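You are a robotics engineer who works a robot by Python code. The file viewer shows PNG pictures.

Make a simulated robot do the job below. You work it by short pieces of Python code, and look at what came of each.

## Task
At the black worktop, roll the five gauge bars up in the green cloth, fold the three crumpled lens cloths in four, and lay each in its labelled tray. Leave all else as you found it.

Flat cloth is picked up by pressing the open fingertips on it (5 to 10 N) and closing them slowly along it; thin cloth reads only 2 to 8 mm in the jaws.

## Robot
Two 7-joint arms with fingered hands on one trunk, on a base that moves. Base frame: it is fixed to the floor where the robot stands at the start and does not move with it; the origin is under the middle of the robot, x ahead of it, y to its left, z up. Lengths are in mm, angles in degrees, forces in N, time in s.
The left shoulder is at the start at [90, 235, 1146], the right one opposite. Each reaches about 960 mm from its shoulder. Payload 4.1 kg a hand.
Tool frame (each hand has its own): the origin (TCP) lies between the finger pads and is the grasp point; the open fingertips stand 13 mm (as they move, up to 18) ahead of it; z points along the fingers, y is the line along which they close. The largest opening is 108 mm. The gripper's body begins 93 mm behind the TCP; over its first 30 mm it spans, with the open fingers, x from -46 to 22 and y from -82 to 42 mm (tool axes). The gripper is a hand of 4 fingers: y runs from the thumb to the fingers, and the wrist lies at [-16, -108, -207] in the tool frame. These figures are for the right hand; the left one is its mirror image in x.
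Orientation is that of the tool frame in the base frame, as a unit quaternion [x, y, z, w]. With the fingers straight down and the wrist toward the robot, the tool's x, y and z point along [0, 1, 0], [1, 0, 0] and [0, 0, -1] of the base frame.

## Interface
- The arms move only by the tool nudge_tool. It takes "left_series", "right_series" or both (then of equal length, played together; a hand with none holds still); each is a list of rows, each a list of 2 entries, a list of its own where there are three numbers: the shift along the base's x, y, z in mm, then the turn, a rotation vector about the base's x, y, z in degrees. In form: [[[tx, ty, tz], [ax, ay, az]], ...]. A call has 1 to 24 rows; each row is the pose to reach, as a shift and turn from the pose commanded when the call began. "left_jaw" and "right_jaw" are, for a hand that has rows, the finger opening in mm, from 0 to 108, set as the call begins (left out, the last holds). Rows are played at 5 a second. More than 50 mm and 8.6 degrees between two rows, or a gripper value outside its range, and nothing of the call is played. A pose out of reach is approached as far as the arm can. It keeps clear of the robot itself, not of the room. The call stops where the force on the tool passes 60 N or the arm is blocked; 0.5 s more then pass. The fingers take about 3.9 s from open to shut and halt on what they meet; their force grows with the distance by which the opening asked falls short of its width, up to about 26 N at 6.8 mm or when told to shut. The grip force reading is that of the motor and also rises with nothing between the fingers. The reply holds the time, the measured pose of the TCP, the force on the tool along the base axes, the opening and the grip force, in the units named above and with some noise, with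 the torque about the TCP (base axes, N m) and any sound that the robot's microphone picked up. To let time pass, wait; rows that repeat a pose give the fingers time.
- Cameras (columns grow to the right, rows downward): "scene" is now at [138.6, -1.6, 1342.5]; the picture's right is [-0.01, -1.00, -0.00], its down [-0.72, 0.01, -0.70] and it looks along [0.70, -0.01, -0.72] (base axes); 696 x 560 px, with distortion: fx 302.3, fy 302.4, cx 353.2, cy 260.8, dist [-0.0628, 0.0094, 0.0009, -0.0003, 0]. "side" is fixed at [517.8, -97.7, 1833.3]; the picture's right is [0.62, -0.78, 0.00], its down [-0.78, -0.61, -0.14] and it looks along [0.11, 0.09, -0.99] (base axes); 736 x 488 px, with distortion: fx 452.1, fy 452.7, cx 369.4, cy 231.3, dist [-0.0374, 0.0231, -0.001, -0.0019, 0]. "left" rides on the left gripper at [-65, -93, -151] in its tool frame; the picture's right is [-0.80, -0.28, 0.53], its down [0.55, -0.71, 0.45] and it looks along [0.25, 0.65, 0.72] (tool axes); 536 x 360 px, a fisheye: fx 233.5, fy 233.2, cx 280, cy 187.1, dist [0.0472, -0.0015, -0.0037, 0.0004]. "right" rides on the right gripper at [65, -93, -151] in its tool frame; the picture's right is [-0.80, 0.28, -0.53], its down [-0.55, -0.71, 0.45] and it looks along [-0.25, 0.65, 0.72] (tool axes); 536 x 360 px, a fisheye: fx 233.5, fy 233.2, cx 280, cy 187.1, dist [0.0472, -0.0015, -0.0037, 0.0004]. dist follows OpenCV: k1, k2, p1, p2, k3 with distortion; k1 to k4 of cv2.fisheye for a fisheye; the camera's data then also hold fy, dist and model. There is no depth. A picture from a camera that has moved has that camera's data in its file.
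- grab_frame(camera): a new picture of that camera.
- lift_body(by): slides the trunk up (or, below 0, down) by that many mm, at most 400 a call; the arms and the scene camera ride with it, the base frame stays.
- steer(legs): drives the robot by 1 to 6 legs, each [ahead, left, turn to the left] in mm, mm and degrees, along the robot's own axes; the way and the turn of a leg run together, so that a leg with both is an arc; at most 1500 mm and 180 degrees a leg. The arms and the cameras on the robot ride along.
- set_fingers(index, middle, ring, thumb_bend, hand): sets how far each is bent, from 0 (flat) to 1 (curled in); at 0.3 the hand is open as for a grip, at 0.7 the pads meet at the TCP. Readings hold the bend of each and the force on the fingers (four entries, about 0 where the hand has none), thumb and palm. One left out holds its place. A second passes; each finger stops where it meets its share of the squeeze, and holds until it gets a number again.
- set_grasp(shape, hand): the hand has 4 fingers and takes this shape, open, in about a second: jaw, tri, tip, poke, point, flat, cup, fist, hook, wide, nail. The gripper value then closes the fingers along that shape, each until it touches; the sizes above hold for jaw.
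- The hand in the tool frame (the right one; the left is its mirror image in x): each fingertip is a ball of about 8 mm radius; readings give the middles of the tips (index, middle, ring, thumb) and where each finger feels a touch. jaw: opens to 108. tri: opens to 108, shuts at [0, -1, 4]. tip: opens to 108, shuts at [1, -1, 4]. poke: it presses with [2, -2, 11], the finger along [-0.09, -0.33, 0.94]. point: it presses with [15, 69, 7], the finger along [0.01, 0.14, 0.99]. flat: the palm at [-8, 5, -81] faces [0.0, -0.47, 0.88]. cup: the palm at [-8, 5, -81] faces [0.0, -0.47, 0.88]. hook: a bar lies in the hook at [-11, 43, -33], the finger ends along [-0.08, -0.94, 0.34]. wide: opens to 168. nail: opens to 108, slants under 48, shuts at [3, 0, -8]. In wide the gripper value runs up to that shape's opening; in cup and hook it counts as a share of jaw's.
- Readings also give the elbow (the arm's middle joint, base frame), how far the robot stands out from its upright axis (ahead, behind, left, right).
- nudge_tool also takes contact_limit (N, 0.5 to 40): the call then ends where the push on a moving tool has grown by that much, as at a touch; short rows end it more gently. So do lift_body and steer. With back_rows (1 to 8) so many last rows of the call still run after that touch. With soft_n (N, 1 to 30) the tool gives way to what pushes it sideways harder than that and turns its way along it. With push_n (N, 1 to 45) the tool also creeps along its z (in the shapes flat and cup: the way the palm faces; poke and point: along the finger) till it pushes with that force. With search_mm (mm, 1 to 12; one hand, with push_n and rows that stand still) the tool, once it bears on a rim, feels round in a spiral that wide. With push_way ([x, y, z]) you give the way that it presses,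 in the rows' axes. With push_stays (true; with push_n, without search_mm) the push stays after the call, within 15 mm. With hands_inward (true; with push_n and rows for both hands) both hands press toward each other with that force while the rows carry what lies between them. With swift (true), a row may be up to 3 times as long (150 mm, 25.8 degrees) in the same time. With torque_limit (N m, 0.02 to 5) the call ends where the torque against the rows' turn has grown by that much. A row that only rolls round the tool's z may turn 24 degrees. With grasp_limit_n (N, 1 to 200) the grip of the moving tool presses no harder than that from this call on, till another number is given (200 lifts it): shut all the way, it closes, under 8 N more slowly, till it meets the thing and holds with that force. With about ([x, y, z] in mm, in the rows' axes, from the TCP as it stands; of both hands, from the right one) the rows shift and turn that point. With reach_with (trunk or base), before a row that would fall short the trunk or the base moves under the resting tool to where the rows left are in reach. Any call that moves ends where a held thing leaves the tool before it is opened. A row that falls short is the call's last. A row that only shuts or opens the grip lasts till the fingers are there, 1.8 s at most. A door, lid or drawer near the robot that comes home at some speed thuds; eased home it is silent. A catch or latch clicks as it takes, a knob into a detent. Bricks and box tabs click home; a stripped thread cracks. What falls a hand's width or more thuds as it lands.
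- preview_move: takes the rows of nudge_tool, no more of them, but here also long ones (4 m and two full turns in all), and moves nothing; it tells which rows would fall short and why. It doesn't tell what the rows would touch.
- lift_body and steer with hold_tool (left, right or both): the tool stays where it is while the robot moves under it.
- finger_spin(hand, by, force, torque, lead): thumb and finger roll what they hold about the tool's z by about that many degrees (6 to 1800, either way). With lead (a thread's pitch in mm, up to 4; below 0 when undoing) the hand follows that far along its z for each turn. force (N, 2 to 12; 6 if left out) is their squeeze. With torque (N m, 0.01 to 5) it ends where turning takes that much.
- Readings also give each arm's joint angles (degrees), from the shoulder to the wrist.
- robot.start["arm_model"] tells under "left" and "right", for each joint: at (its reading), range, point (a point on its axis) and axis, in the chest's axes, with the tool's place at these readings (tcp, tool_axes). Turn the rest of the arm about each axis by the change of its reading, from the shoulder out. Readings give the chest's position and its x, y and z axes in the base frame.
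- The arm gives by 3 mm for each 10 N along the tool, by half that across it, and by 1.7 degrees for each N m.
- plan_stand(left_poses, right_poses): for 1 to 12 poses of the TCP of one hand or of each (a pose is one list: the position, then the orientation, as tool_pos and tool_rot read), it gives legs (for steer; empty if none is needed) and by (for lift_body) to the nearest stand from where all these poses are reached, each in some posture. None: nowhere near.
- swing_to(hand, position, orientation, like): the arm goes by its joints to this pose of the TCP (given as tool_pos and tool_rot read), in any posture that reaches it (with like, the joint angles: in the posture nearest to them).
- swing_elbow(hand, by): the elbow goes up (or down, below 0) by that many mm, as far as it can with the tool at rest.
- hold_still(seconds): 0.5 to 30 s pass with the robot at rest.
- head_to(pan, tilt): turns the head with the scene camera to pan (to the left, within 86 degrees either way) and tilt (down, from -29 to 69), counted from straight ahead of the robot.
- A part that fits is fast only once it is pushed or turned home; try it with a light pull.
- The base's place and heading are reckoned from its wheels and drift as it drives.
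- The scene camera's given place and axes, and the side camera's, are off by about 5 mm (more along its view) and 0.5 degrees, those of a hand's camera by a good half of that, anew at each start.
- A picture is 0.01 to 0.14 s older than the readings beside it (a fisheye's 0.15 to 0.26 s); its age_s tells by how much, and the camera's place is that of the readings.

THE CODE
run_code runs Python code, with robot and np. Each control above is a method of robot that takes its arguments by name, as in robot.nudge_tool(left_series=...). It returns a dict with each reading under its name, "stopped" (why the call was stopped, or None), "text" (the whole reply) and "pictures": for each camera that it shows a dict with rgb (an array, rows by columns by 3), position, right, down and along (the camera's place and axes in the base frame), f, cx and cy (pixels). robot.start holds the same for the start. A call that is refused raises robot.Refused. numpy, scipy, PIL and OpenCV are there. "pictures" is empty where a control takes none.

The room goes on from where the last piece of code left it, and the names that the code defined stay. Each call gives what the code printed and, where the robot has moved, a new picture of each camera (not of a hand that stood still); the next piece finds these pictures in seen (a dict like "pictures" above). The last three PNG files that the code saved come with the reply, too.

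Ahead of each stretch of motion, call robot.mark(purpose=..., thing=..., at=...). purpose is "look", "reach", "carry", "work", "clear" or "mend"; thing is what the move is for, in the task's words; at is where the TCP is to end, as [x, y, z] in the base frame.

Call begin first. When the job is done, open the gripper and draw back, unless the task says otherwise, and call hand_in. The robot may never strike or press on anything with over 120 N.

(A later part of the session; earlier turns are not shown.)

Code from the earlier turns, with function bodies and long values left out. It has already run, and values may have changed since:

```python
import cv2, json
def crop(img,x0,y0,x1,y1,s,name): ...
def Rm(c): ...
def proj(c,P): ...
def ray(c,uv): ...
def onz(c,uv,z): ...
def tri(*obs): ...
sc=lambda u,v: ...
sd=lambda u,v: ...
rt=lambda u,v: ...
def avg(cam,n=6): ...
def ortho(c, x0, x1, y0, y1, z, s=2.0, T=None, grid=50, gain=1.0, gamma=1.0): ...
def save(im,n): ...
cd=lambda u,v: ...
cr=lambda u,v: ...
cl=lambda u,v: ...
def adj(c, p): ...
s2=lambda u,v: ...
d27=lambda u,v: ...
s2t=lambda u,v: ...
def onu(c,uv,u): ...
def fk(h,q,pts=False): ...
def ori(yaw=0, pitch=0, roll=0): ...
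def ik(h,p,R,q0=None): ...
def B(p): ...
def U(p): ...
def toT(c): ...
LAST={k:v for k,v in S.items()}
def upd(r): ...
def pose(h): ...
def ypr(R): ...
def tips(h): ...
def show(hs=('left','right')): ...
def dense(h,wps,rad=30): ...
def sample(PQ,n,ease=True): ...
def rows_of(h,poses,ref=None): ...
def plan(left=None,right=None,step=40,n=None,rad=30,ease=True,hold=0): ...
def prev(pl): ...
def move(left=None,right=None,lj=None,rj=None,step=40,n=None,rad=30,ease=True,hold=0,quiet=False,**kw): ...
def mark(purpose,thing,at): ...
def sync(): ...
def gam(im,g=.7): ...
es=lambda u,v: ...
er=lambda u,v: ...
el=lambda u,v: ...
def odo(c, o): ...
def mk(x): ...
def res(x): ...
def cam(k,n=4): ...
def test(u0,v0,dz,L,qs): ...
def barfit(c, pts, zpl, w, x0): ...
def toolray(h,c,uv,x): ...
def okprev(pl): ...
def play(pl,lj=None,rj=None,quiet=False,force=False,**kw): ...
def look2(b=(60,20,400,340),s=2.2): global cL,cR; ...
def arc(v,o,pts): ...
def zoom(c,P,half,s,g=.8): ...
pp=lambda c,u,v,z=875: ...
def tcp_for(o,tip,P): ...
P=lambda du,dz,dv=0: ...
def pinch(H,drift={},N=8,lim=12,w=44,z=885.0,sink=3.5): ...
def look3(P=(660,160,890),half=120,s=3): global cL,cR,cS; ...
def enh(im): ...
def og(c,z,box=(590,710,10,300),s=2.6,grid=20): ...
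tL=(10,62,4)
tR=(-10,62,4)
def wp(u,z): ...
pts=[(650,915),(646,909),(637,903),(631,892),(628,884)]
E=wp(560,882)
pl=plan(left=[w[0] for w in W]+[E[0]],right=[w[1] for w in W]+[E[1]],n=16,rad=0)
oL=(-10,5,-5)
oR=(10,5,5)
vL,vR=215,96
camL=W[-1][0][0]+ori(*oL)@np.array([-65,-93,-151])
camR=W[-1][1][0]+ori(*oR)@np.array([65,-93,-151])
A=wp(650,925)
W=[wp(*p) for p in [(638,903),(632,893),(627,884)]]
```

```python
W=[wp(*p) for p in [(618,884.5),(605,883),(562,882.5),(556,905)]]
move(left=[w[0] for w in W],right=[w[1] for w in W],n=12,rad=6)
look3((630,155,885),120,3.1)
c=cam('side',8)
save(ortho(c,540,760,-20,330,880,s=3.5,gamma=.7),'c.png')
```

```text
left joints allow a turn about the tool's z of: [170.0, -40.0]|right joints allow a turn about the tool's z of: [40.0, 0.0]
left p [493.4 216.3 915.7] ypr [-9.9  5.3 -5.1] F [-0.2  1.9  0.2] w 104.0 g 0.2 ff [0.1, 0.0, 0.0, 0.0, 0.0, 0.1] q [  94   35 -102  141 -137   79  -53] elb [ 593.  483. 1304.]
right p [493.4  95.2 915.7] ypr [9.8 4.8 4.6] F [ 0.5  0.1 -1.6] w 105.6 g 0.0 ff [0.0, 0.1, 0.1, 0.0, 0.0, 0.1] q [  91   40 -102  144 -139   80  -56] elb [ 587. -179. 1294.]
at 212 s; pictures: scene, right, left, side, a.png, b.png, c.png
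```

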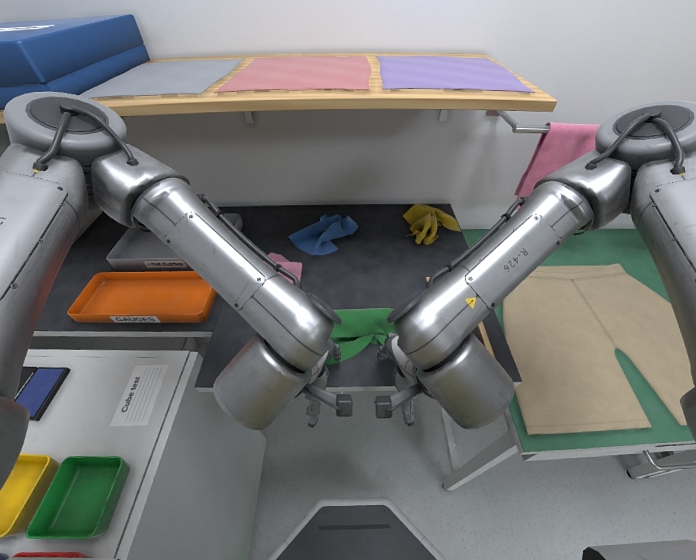

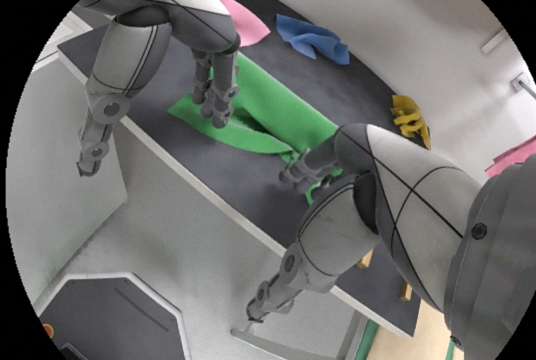

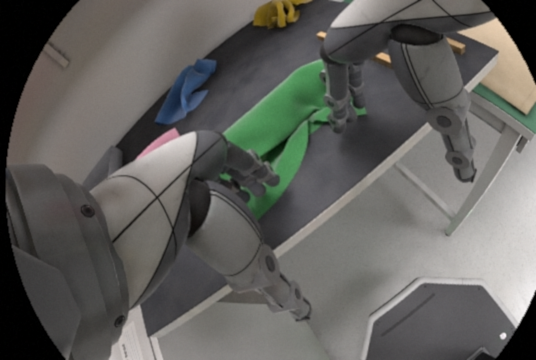

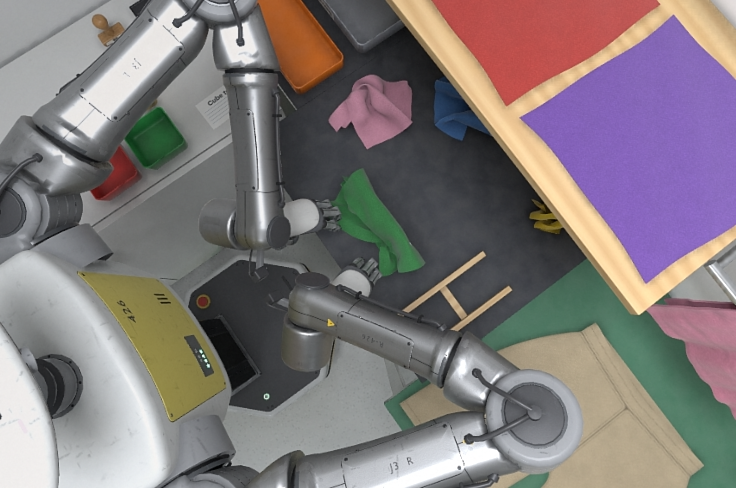

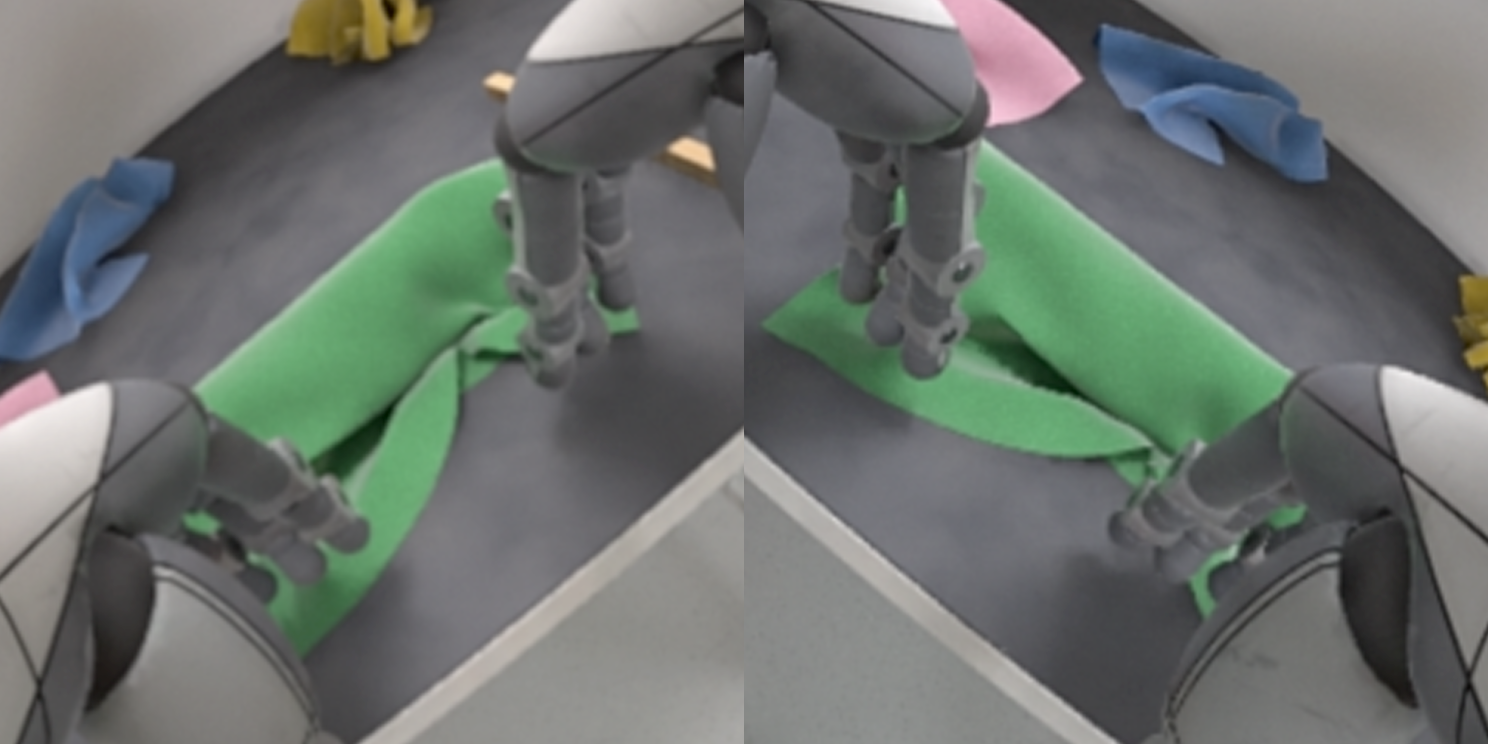

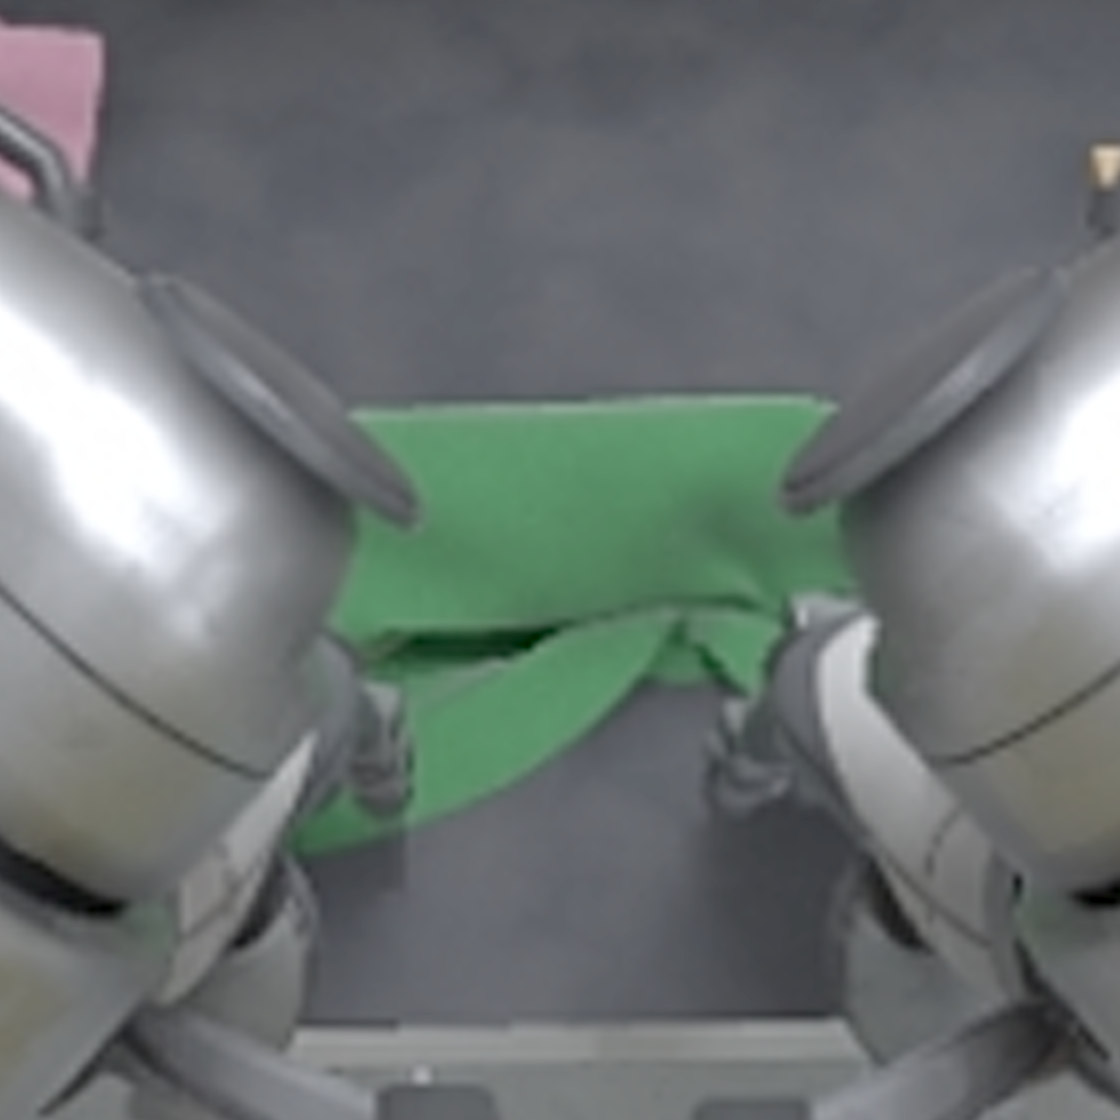

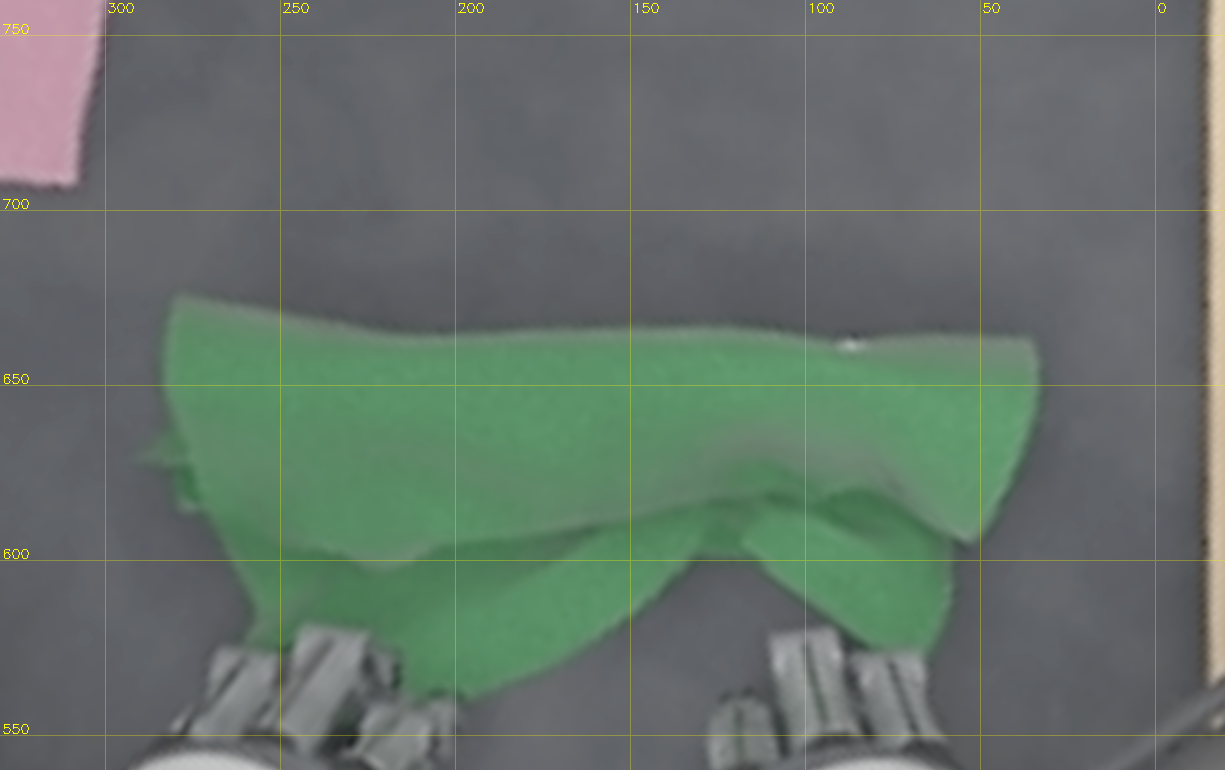

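```python
cL=cam('left',10);cR=cam('right',10);cS=cam('scene',10);cD=cam('side',10)
for c in (cL,cR,cS,cD): print(np.round(c['position']))
def og(c,z,box=(540,720,10,300),s=2.0,grid=20):
    im=enh(ortho(c,*box,z,s=s,grid=0,gamma=.8)).copy()
    x0,x1,y0,y1=box
    ov=im.copy()
    for x in np.arange(np.ceil(x0/grid)*grid,x1,grid):
        v=int((x1-x)*s); cv2.line(ov,(0,v),(im.shape[1],v),(255,255,0),1)
    for y in np.arange(np.ceil(y0/50)*50,y1,50):
        u=int((y1-y)*s); cv2.line(ov,(u,0),(u,im.shape[0]),(255,255,0),1)
    im=cv2.addWeighted(ov,.2,im,.8,0)
    for x in np.arange(np.ceil(x0/grid)*grid,x1,grid): cv2.putText(im,str(int(x)),(2,int((x1-x)*s)-2),0,.4,(255,255,0),1)
    for y in np.arange(np.ceil(y0/50)*50,y1,50): cv2.putText(im,str(int(y)),(int((y1-y)*s)+2,12),0,.4,(255,255,0),1)
    return im
save(np.vstack([np.hstack([og(c,z) for z in (876,895,915)]) for c in (cL,cR,cS,cD)]),'a.png')
save(np.hstack([zoom(cL,(610,130,885),75,5,.7),zoom(cR,(610,190,885),75,5,.7)]),'b.png')
save(zoom(cD,(625,155,885),70,8,.7),'c.png')
```

```text
[ 404.  179. 1084.]
[ 404.  133. 1078.]
[ 280.  170. 1445.]
[ 524.   49. 1832.]
at 212 s; pictures: a.png, b.png, c.png
```

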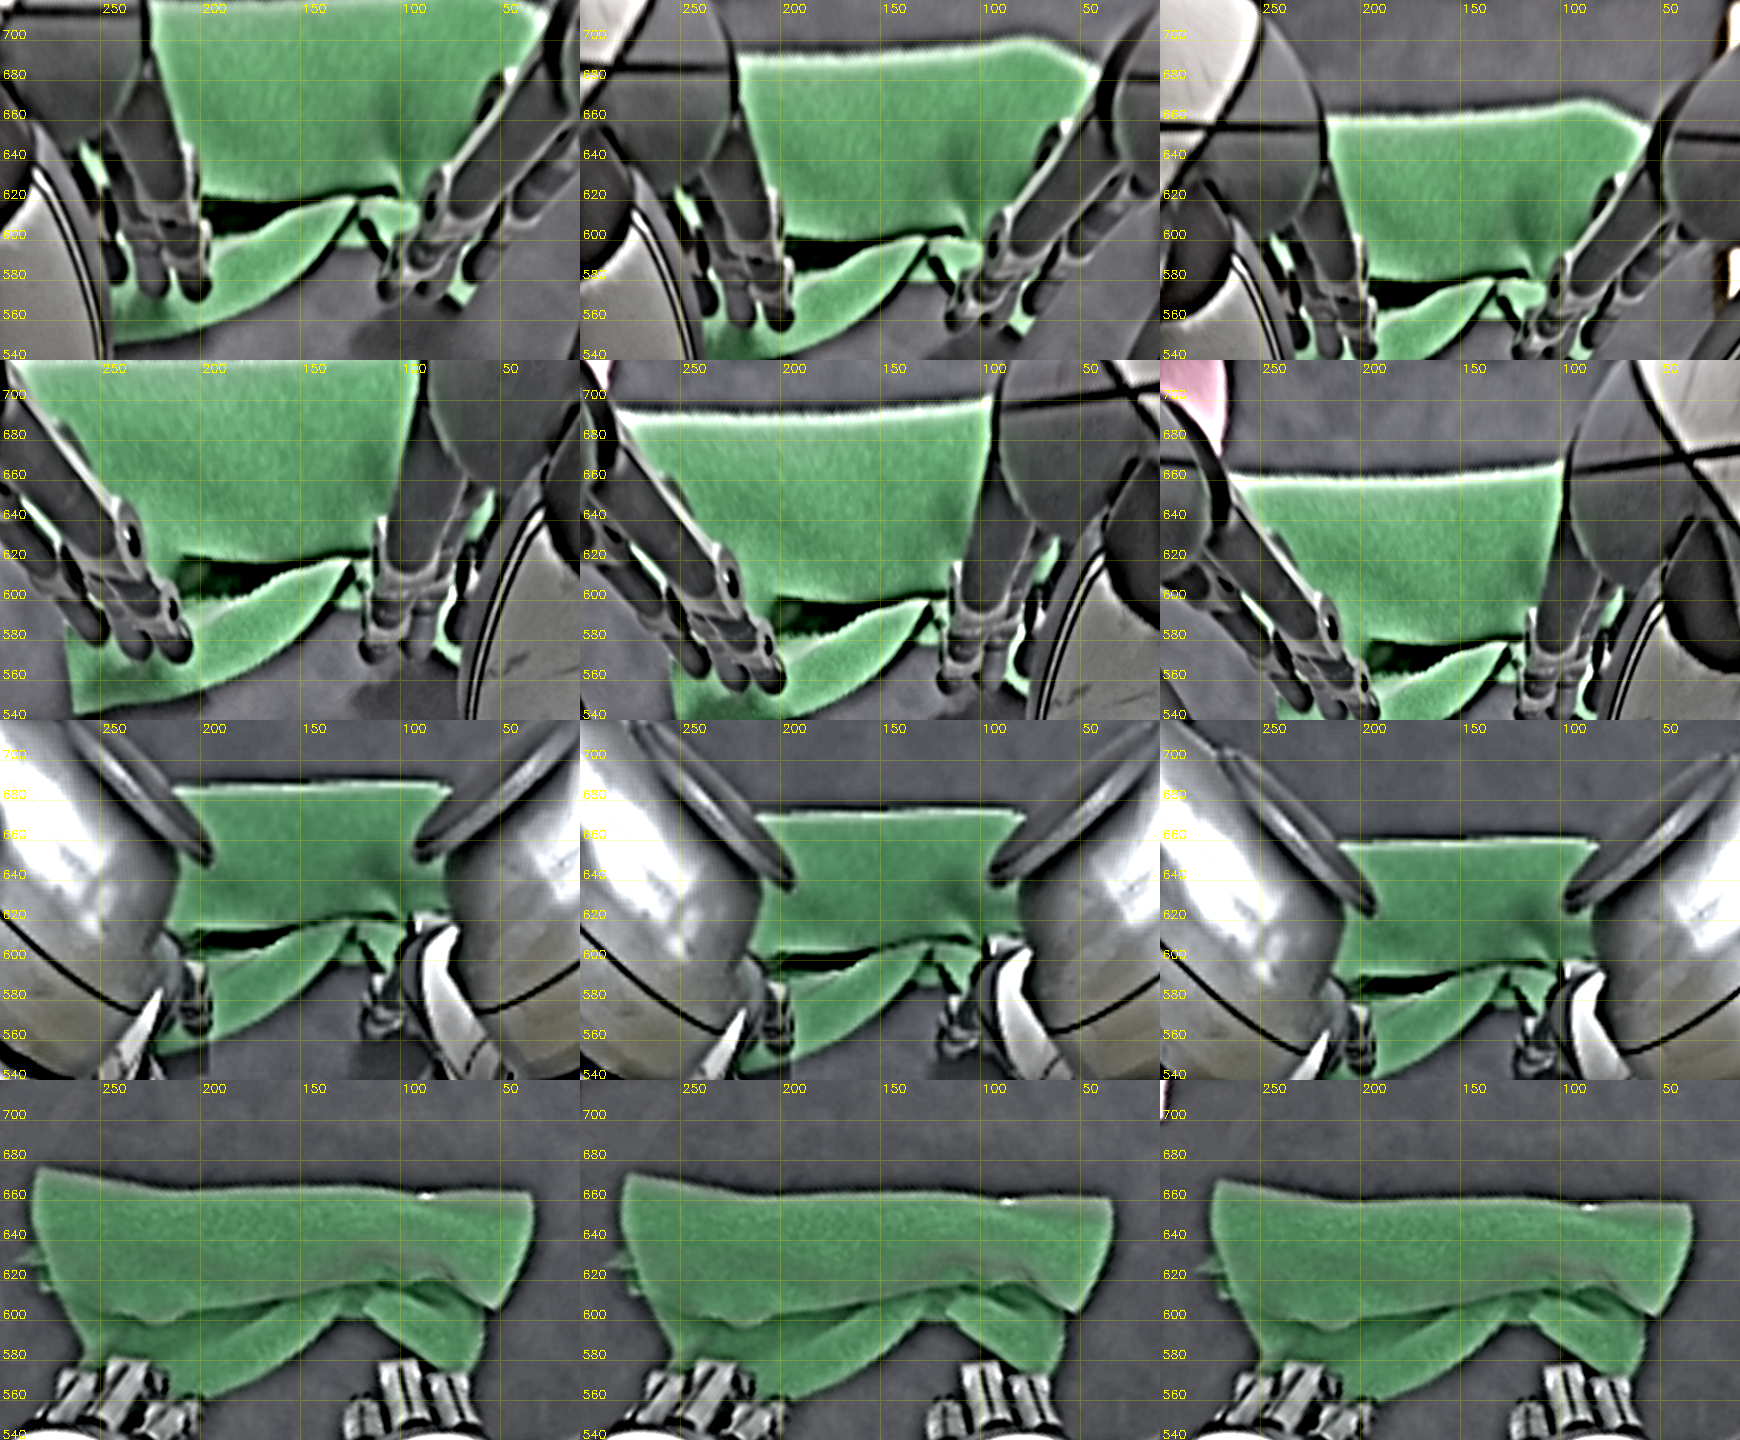

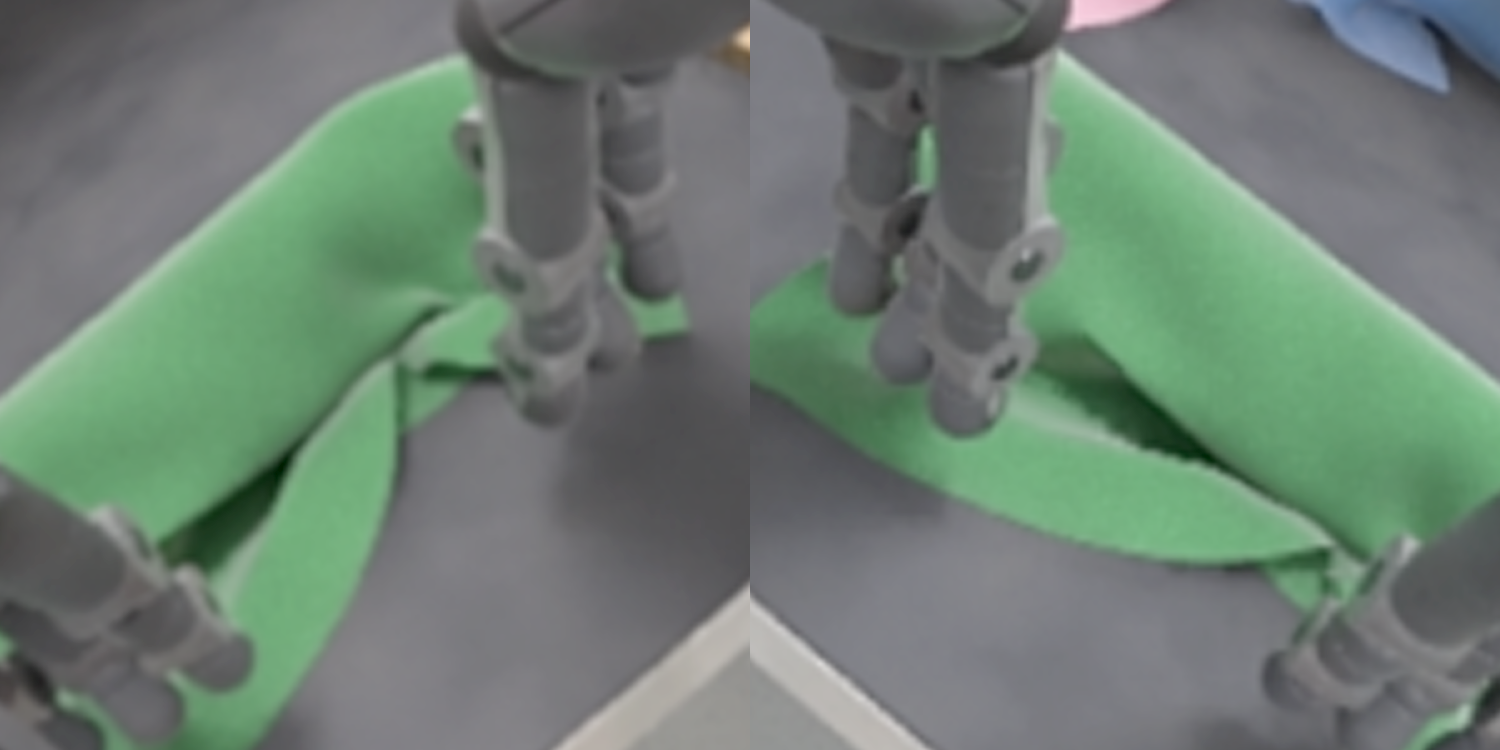

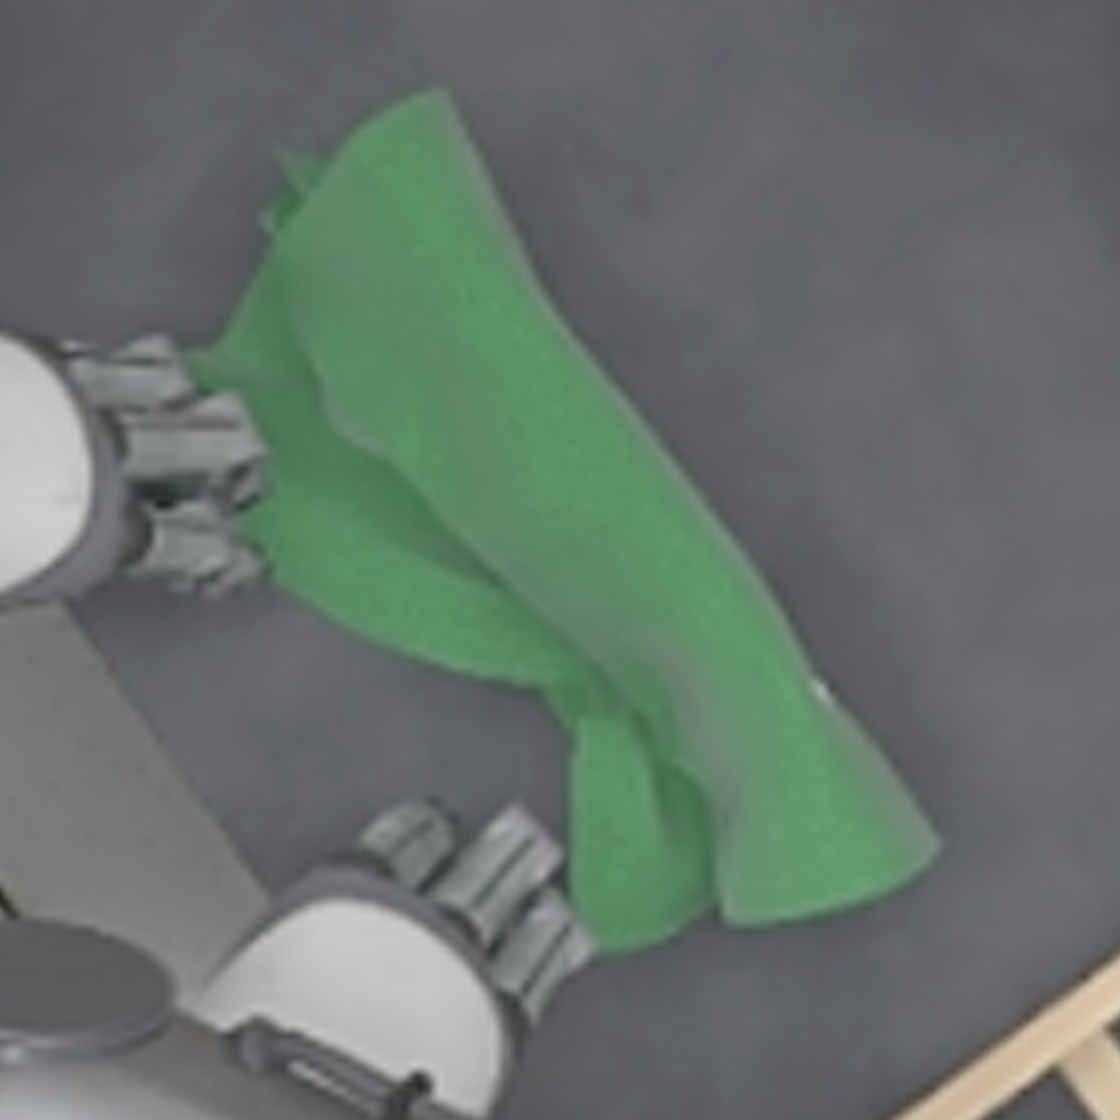

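```python
save(zoom(cS,(820,660,885),110,6,.7),'a.png')
save(zoom(cD,(800,560,885),90,6,.7),'b.png')
bx=(620,1080,460,900)
save(np.vstack([np.hstack([ortho(c,*bx,z,s=1.6,gamma=.7) for z in (875,900)]) for c in (cS,cD)]),'c.png')
```

```text
at 212 s; pictures: a.png, b.png, c.png
```

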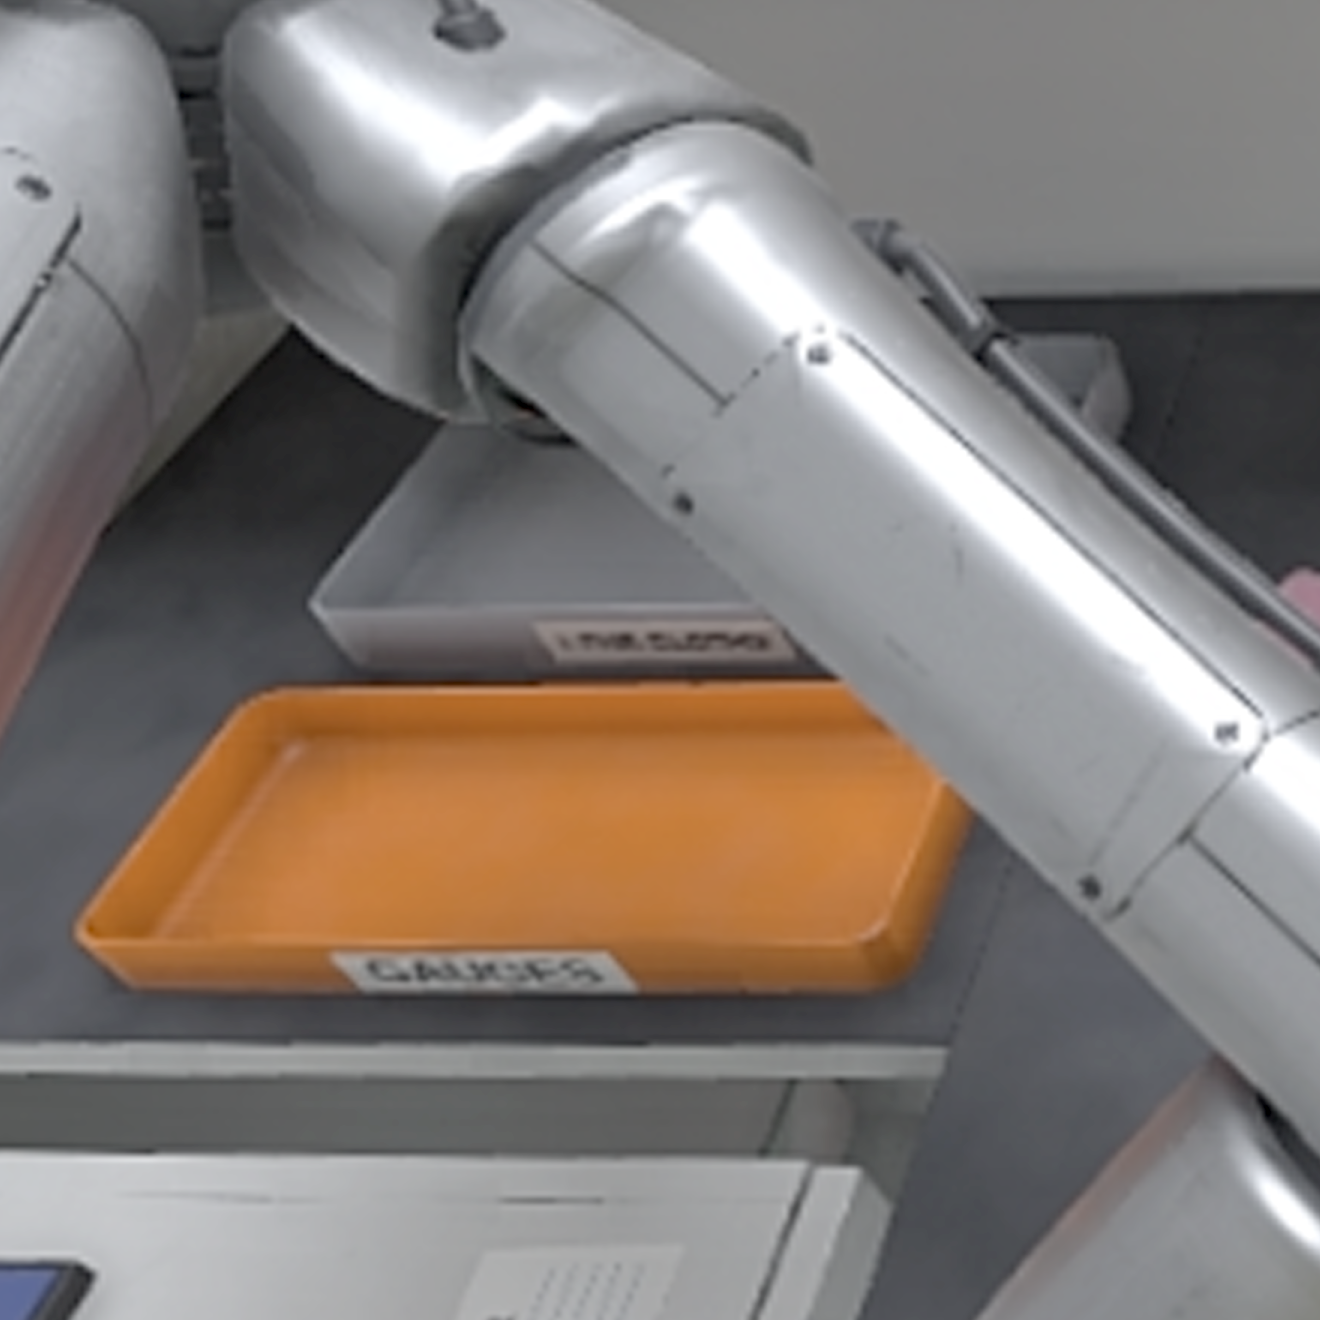

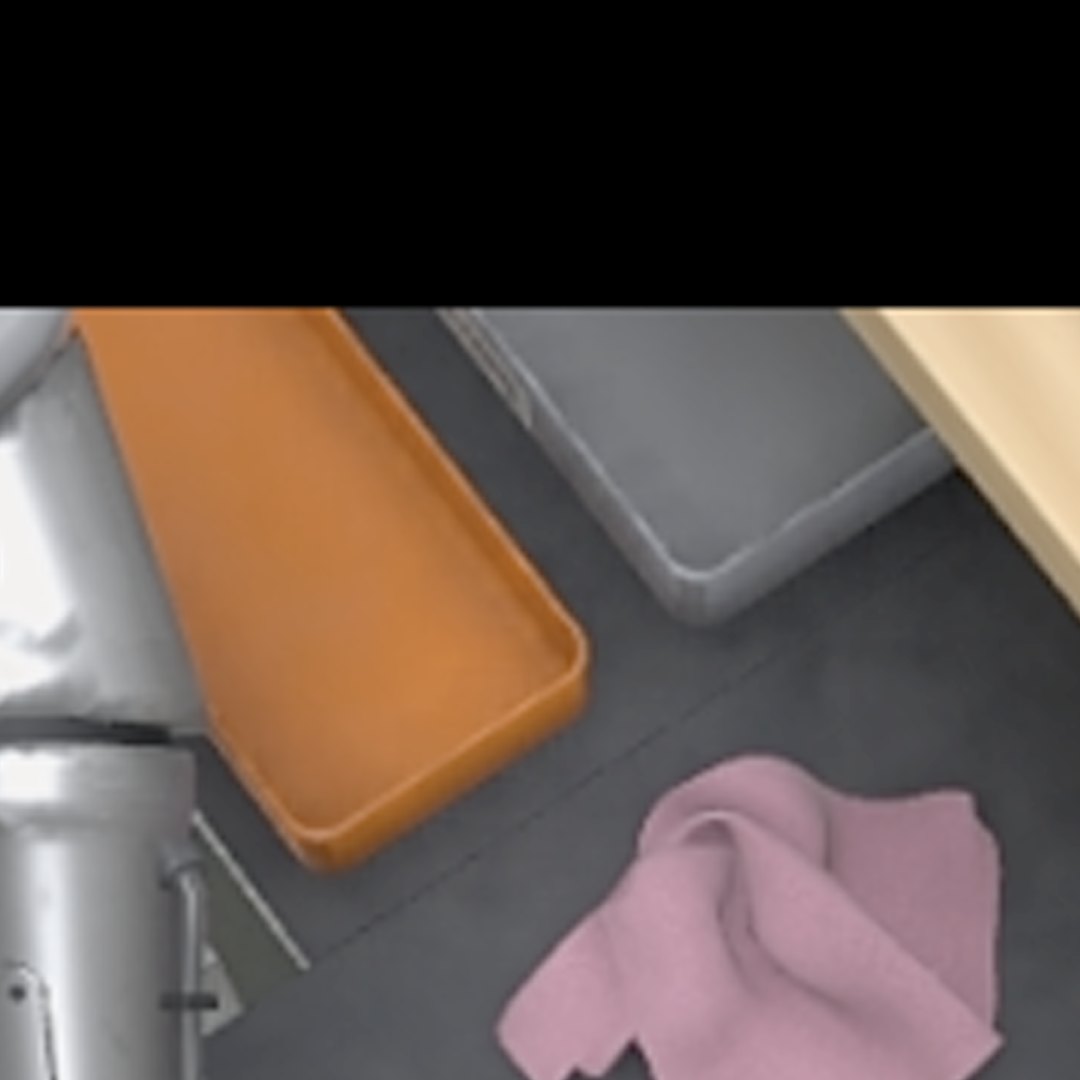

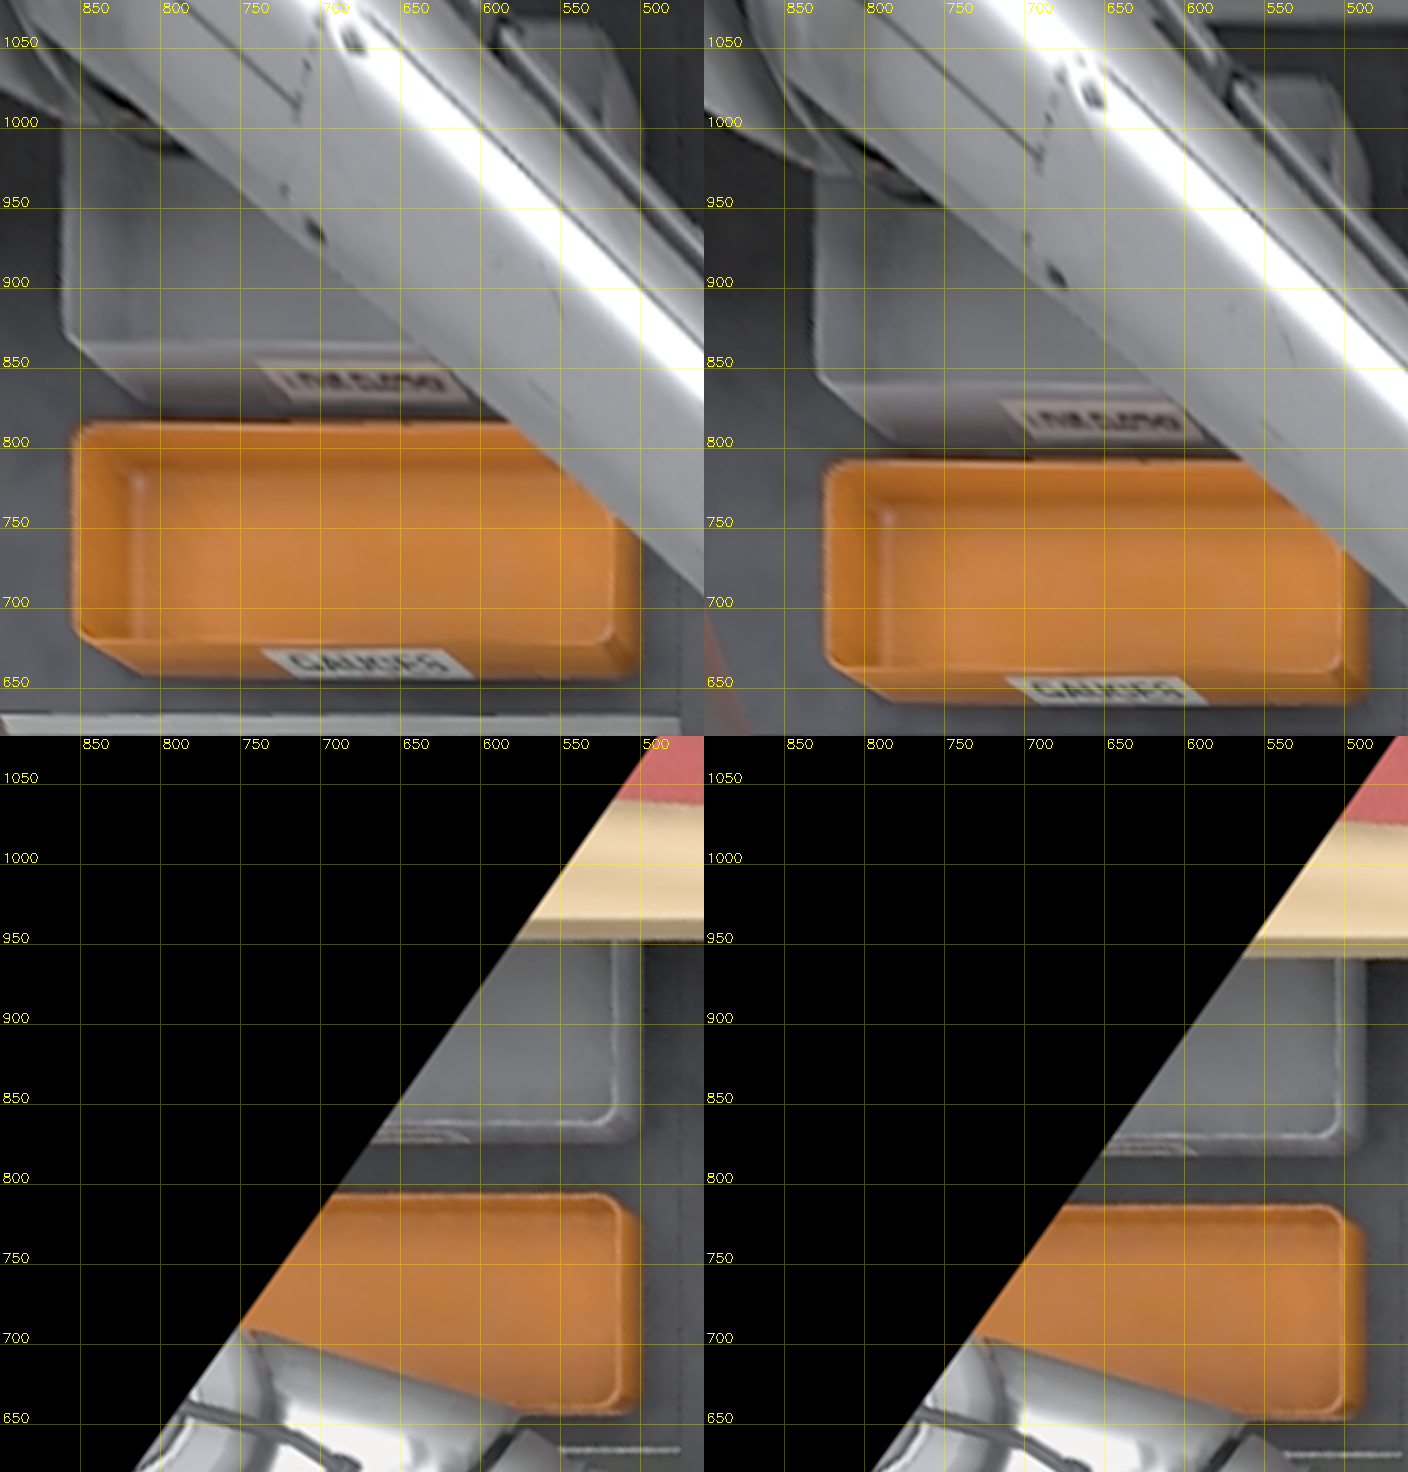

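```python
mark('reach','green cloth roll',(647,157,899))
pl=plan(left=[((530,205,955),(-5,2,-2)),((647,157,960),(0,0,0)),((647,157,930),(0,0,0))],
        right=[((500,40,960),(15,2,2)),((560,-30,1000),(30,0,0))],n=12,rad=25)
play(pl,lj=58)
print(tips('left').round(1))
look3((640,155,895),110,3.4)
```

```text
PREVIEW: right hand would fall short: row 2, 3, 4, 5, 6, 7, 8, 9, 10, 11 (row 2: joint 4 at its end (1 is at the shoulder); short by 8.0 mm and 1.0 degrees; another posture of the arm reaches the last pose; with reach_with the robot looks for a place from which the rows are in reach)
left fingertips at the last pose, as now bent (base frame): [[726.0, -51.0, 927.0], [732.0, -34.0, 926.0], [738.0, -17.0, 929.0], [613.0, -2.0, 928.0]]
right fingertips at the last pose, as now bent (base frame): [[591.0, -159.0, 997.0], [597.0, -177.0, 997.0], [602.0, -194.0, 1001.0], [477.0, -203.0, 998.0]]
Traceback (most recent call last):
  File "code78", line 4, in <module>
    play(pl,lj=58)
    ~~~~^^^^^^^^^^
  File "code41", line 11, in play
    if not force and not okprev(pl): raise RuntimeError('not in reach; nothing moved')
                                     ^^^^^^^^^^^^^^^^^^^^^^^^^^^^^^^^^^^^^^^^^^^^^^^^^
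RuntimeError: not in reach; nothing moved
at 212 s; pictures: scene, side
```

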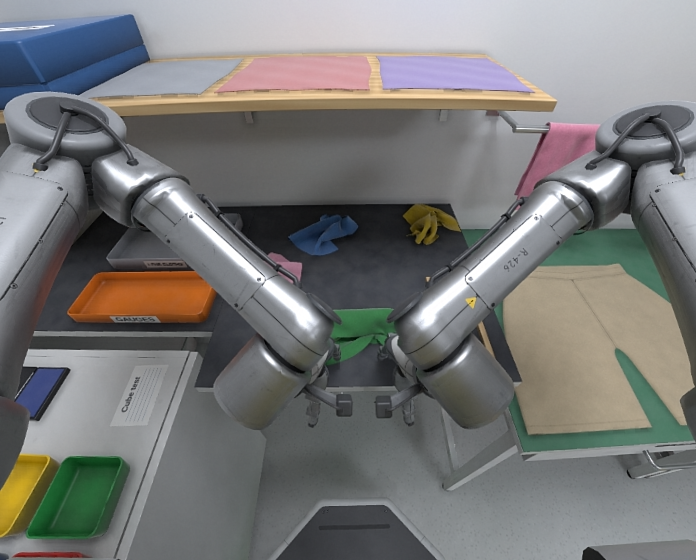

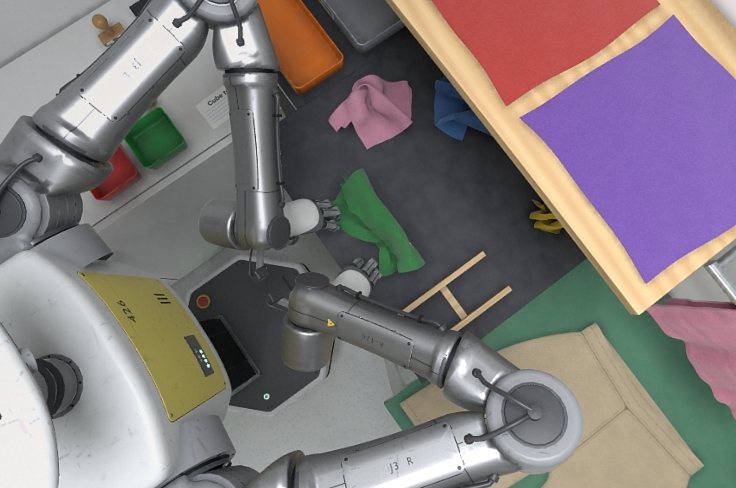

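```python
pl=plan(left=[((530,210,950),(-6,3,-3)),((647,157,960),(0,0,0)),((647,157,930),(0,0,0))],
        right=[((535,80,948),(10,3,4)),((640,-50,975),(25,0,0))],n=12,rad=25)
play(pl,lj=58)
print(tips('left').round(1))
look3((640,155,895),110,3.4)
```

```text
left joints allow a turn about the tool's z of: [160.0, -280.0]|right joints allow a turn about the tool's z of: [330.0, -20.0]
left p [646.6 156.9 930.3] ypr [0.  0.3 0.2] F [-0.2 -0.3  2. ] w 57.8 g 0.0 ff [0.1, 0.0, 0.1, 0.1, 0.1, 0.0] q [  99   30 -101  113 -126   73  -66] elb [ 596.  440. 1331.]
right p [640.1 -50.3 975.2] ypr [25.  -0.2 -0. ] F [ 0.   0.2 -0.6] w 105.6 g 0.0 ff [0.1, 0.0, 0.0, 0.1, 0.1, 0.0] q [ 110   73 -124  127 -130   32 -106] elb [ 451. -332. 1415.]
[[682.4 148.2 926.4]
 [683.7 167.  926.7]
 [683.9 185.2 929. ]
 [609.3 161.4 928.2]]
at 216 s; pictures: scene, right, left, side, a.png, b.png
```

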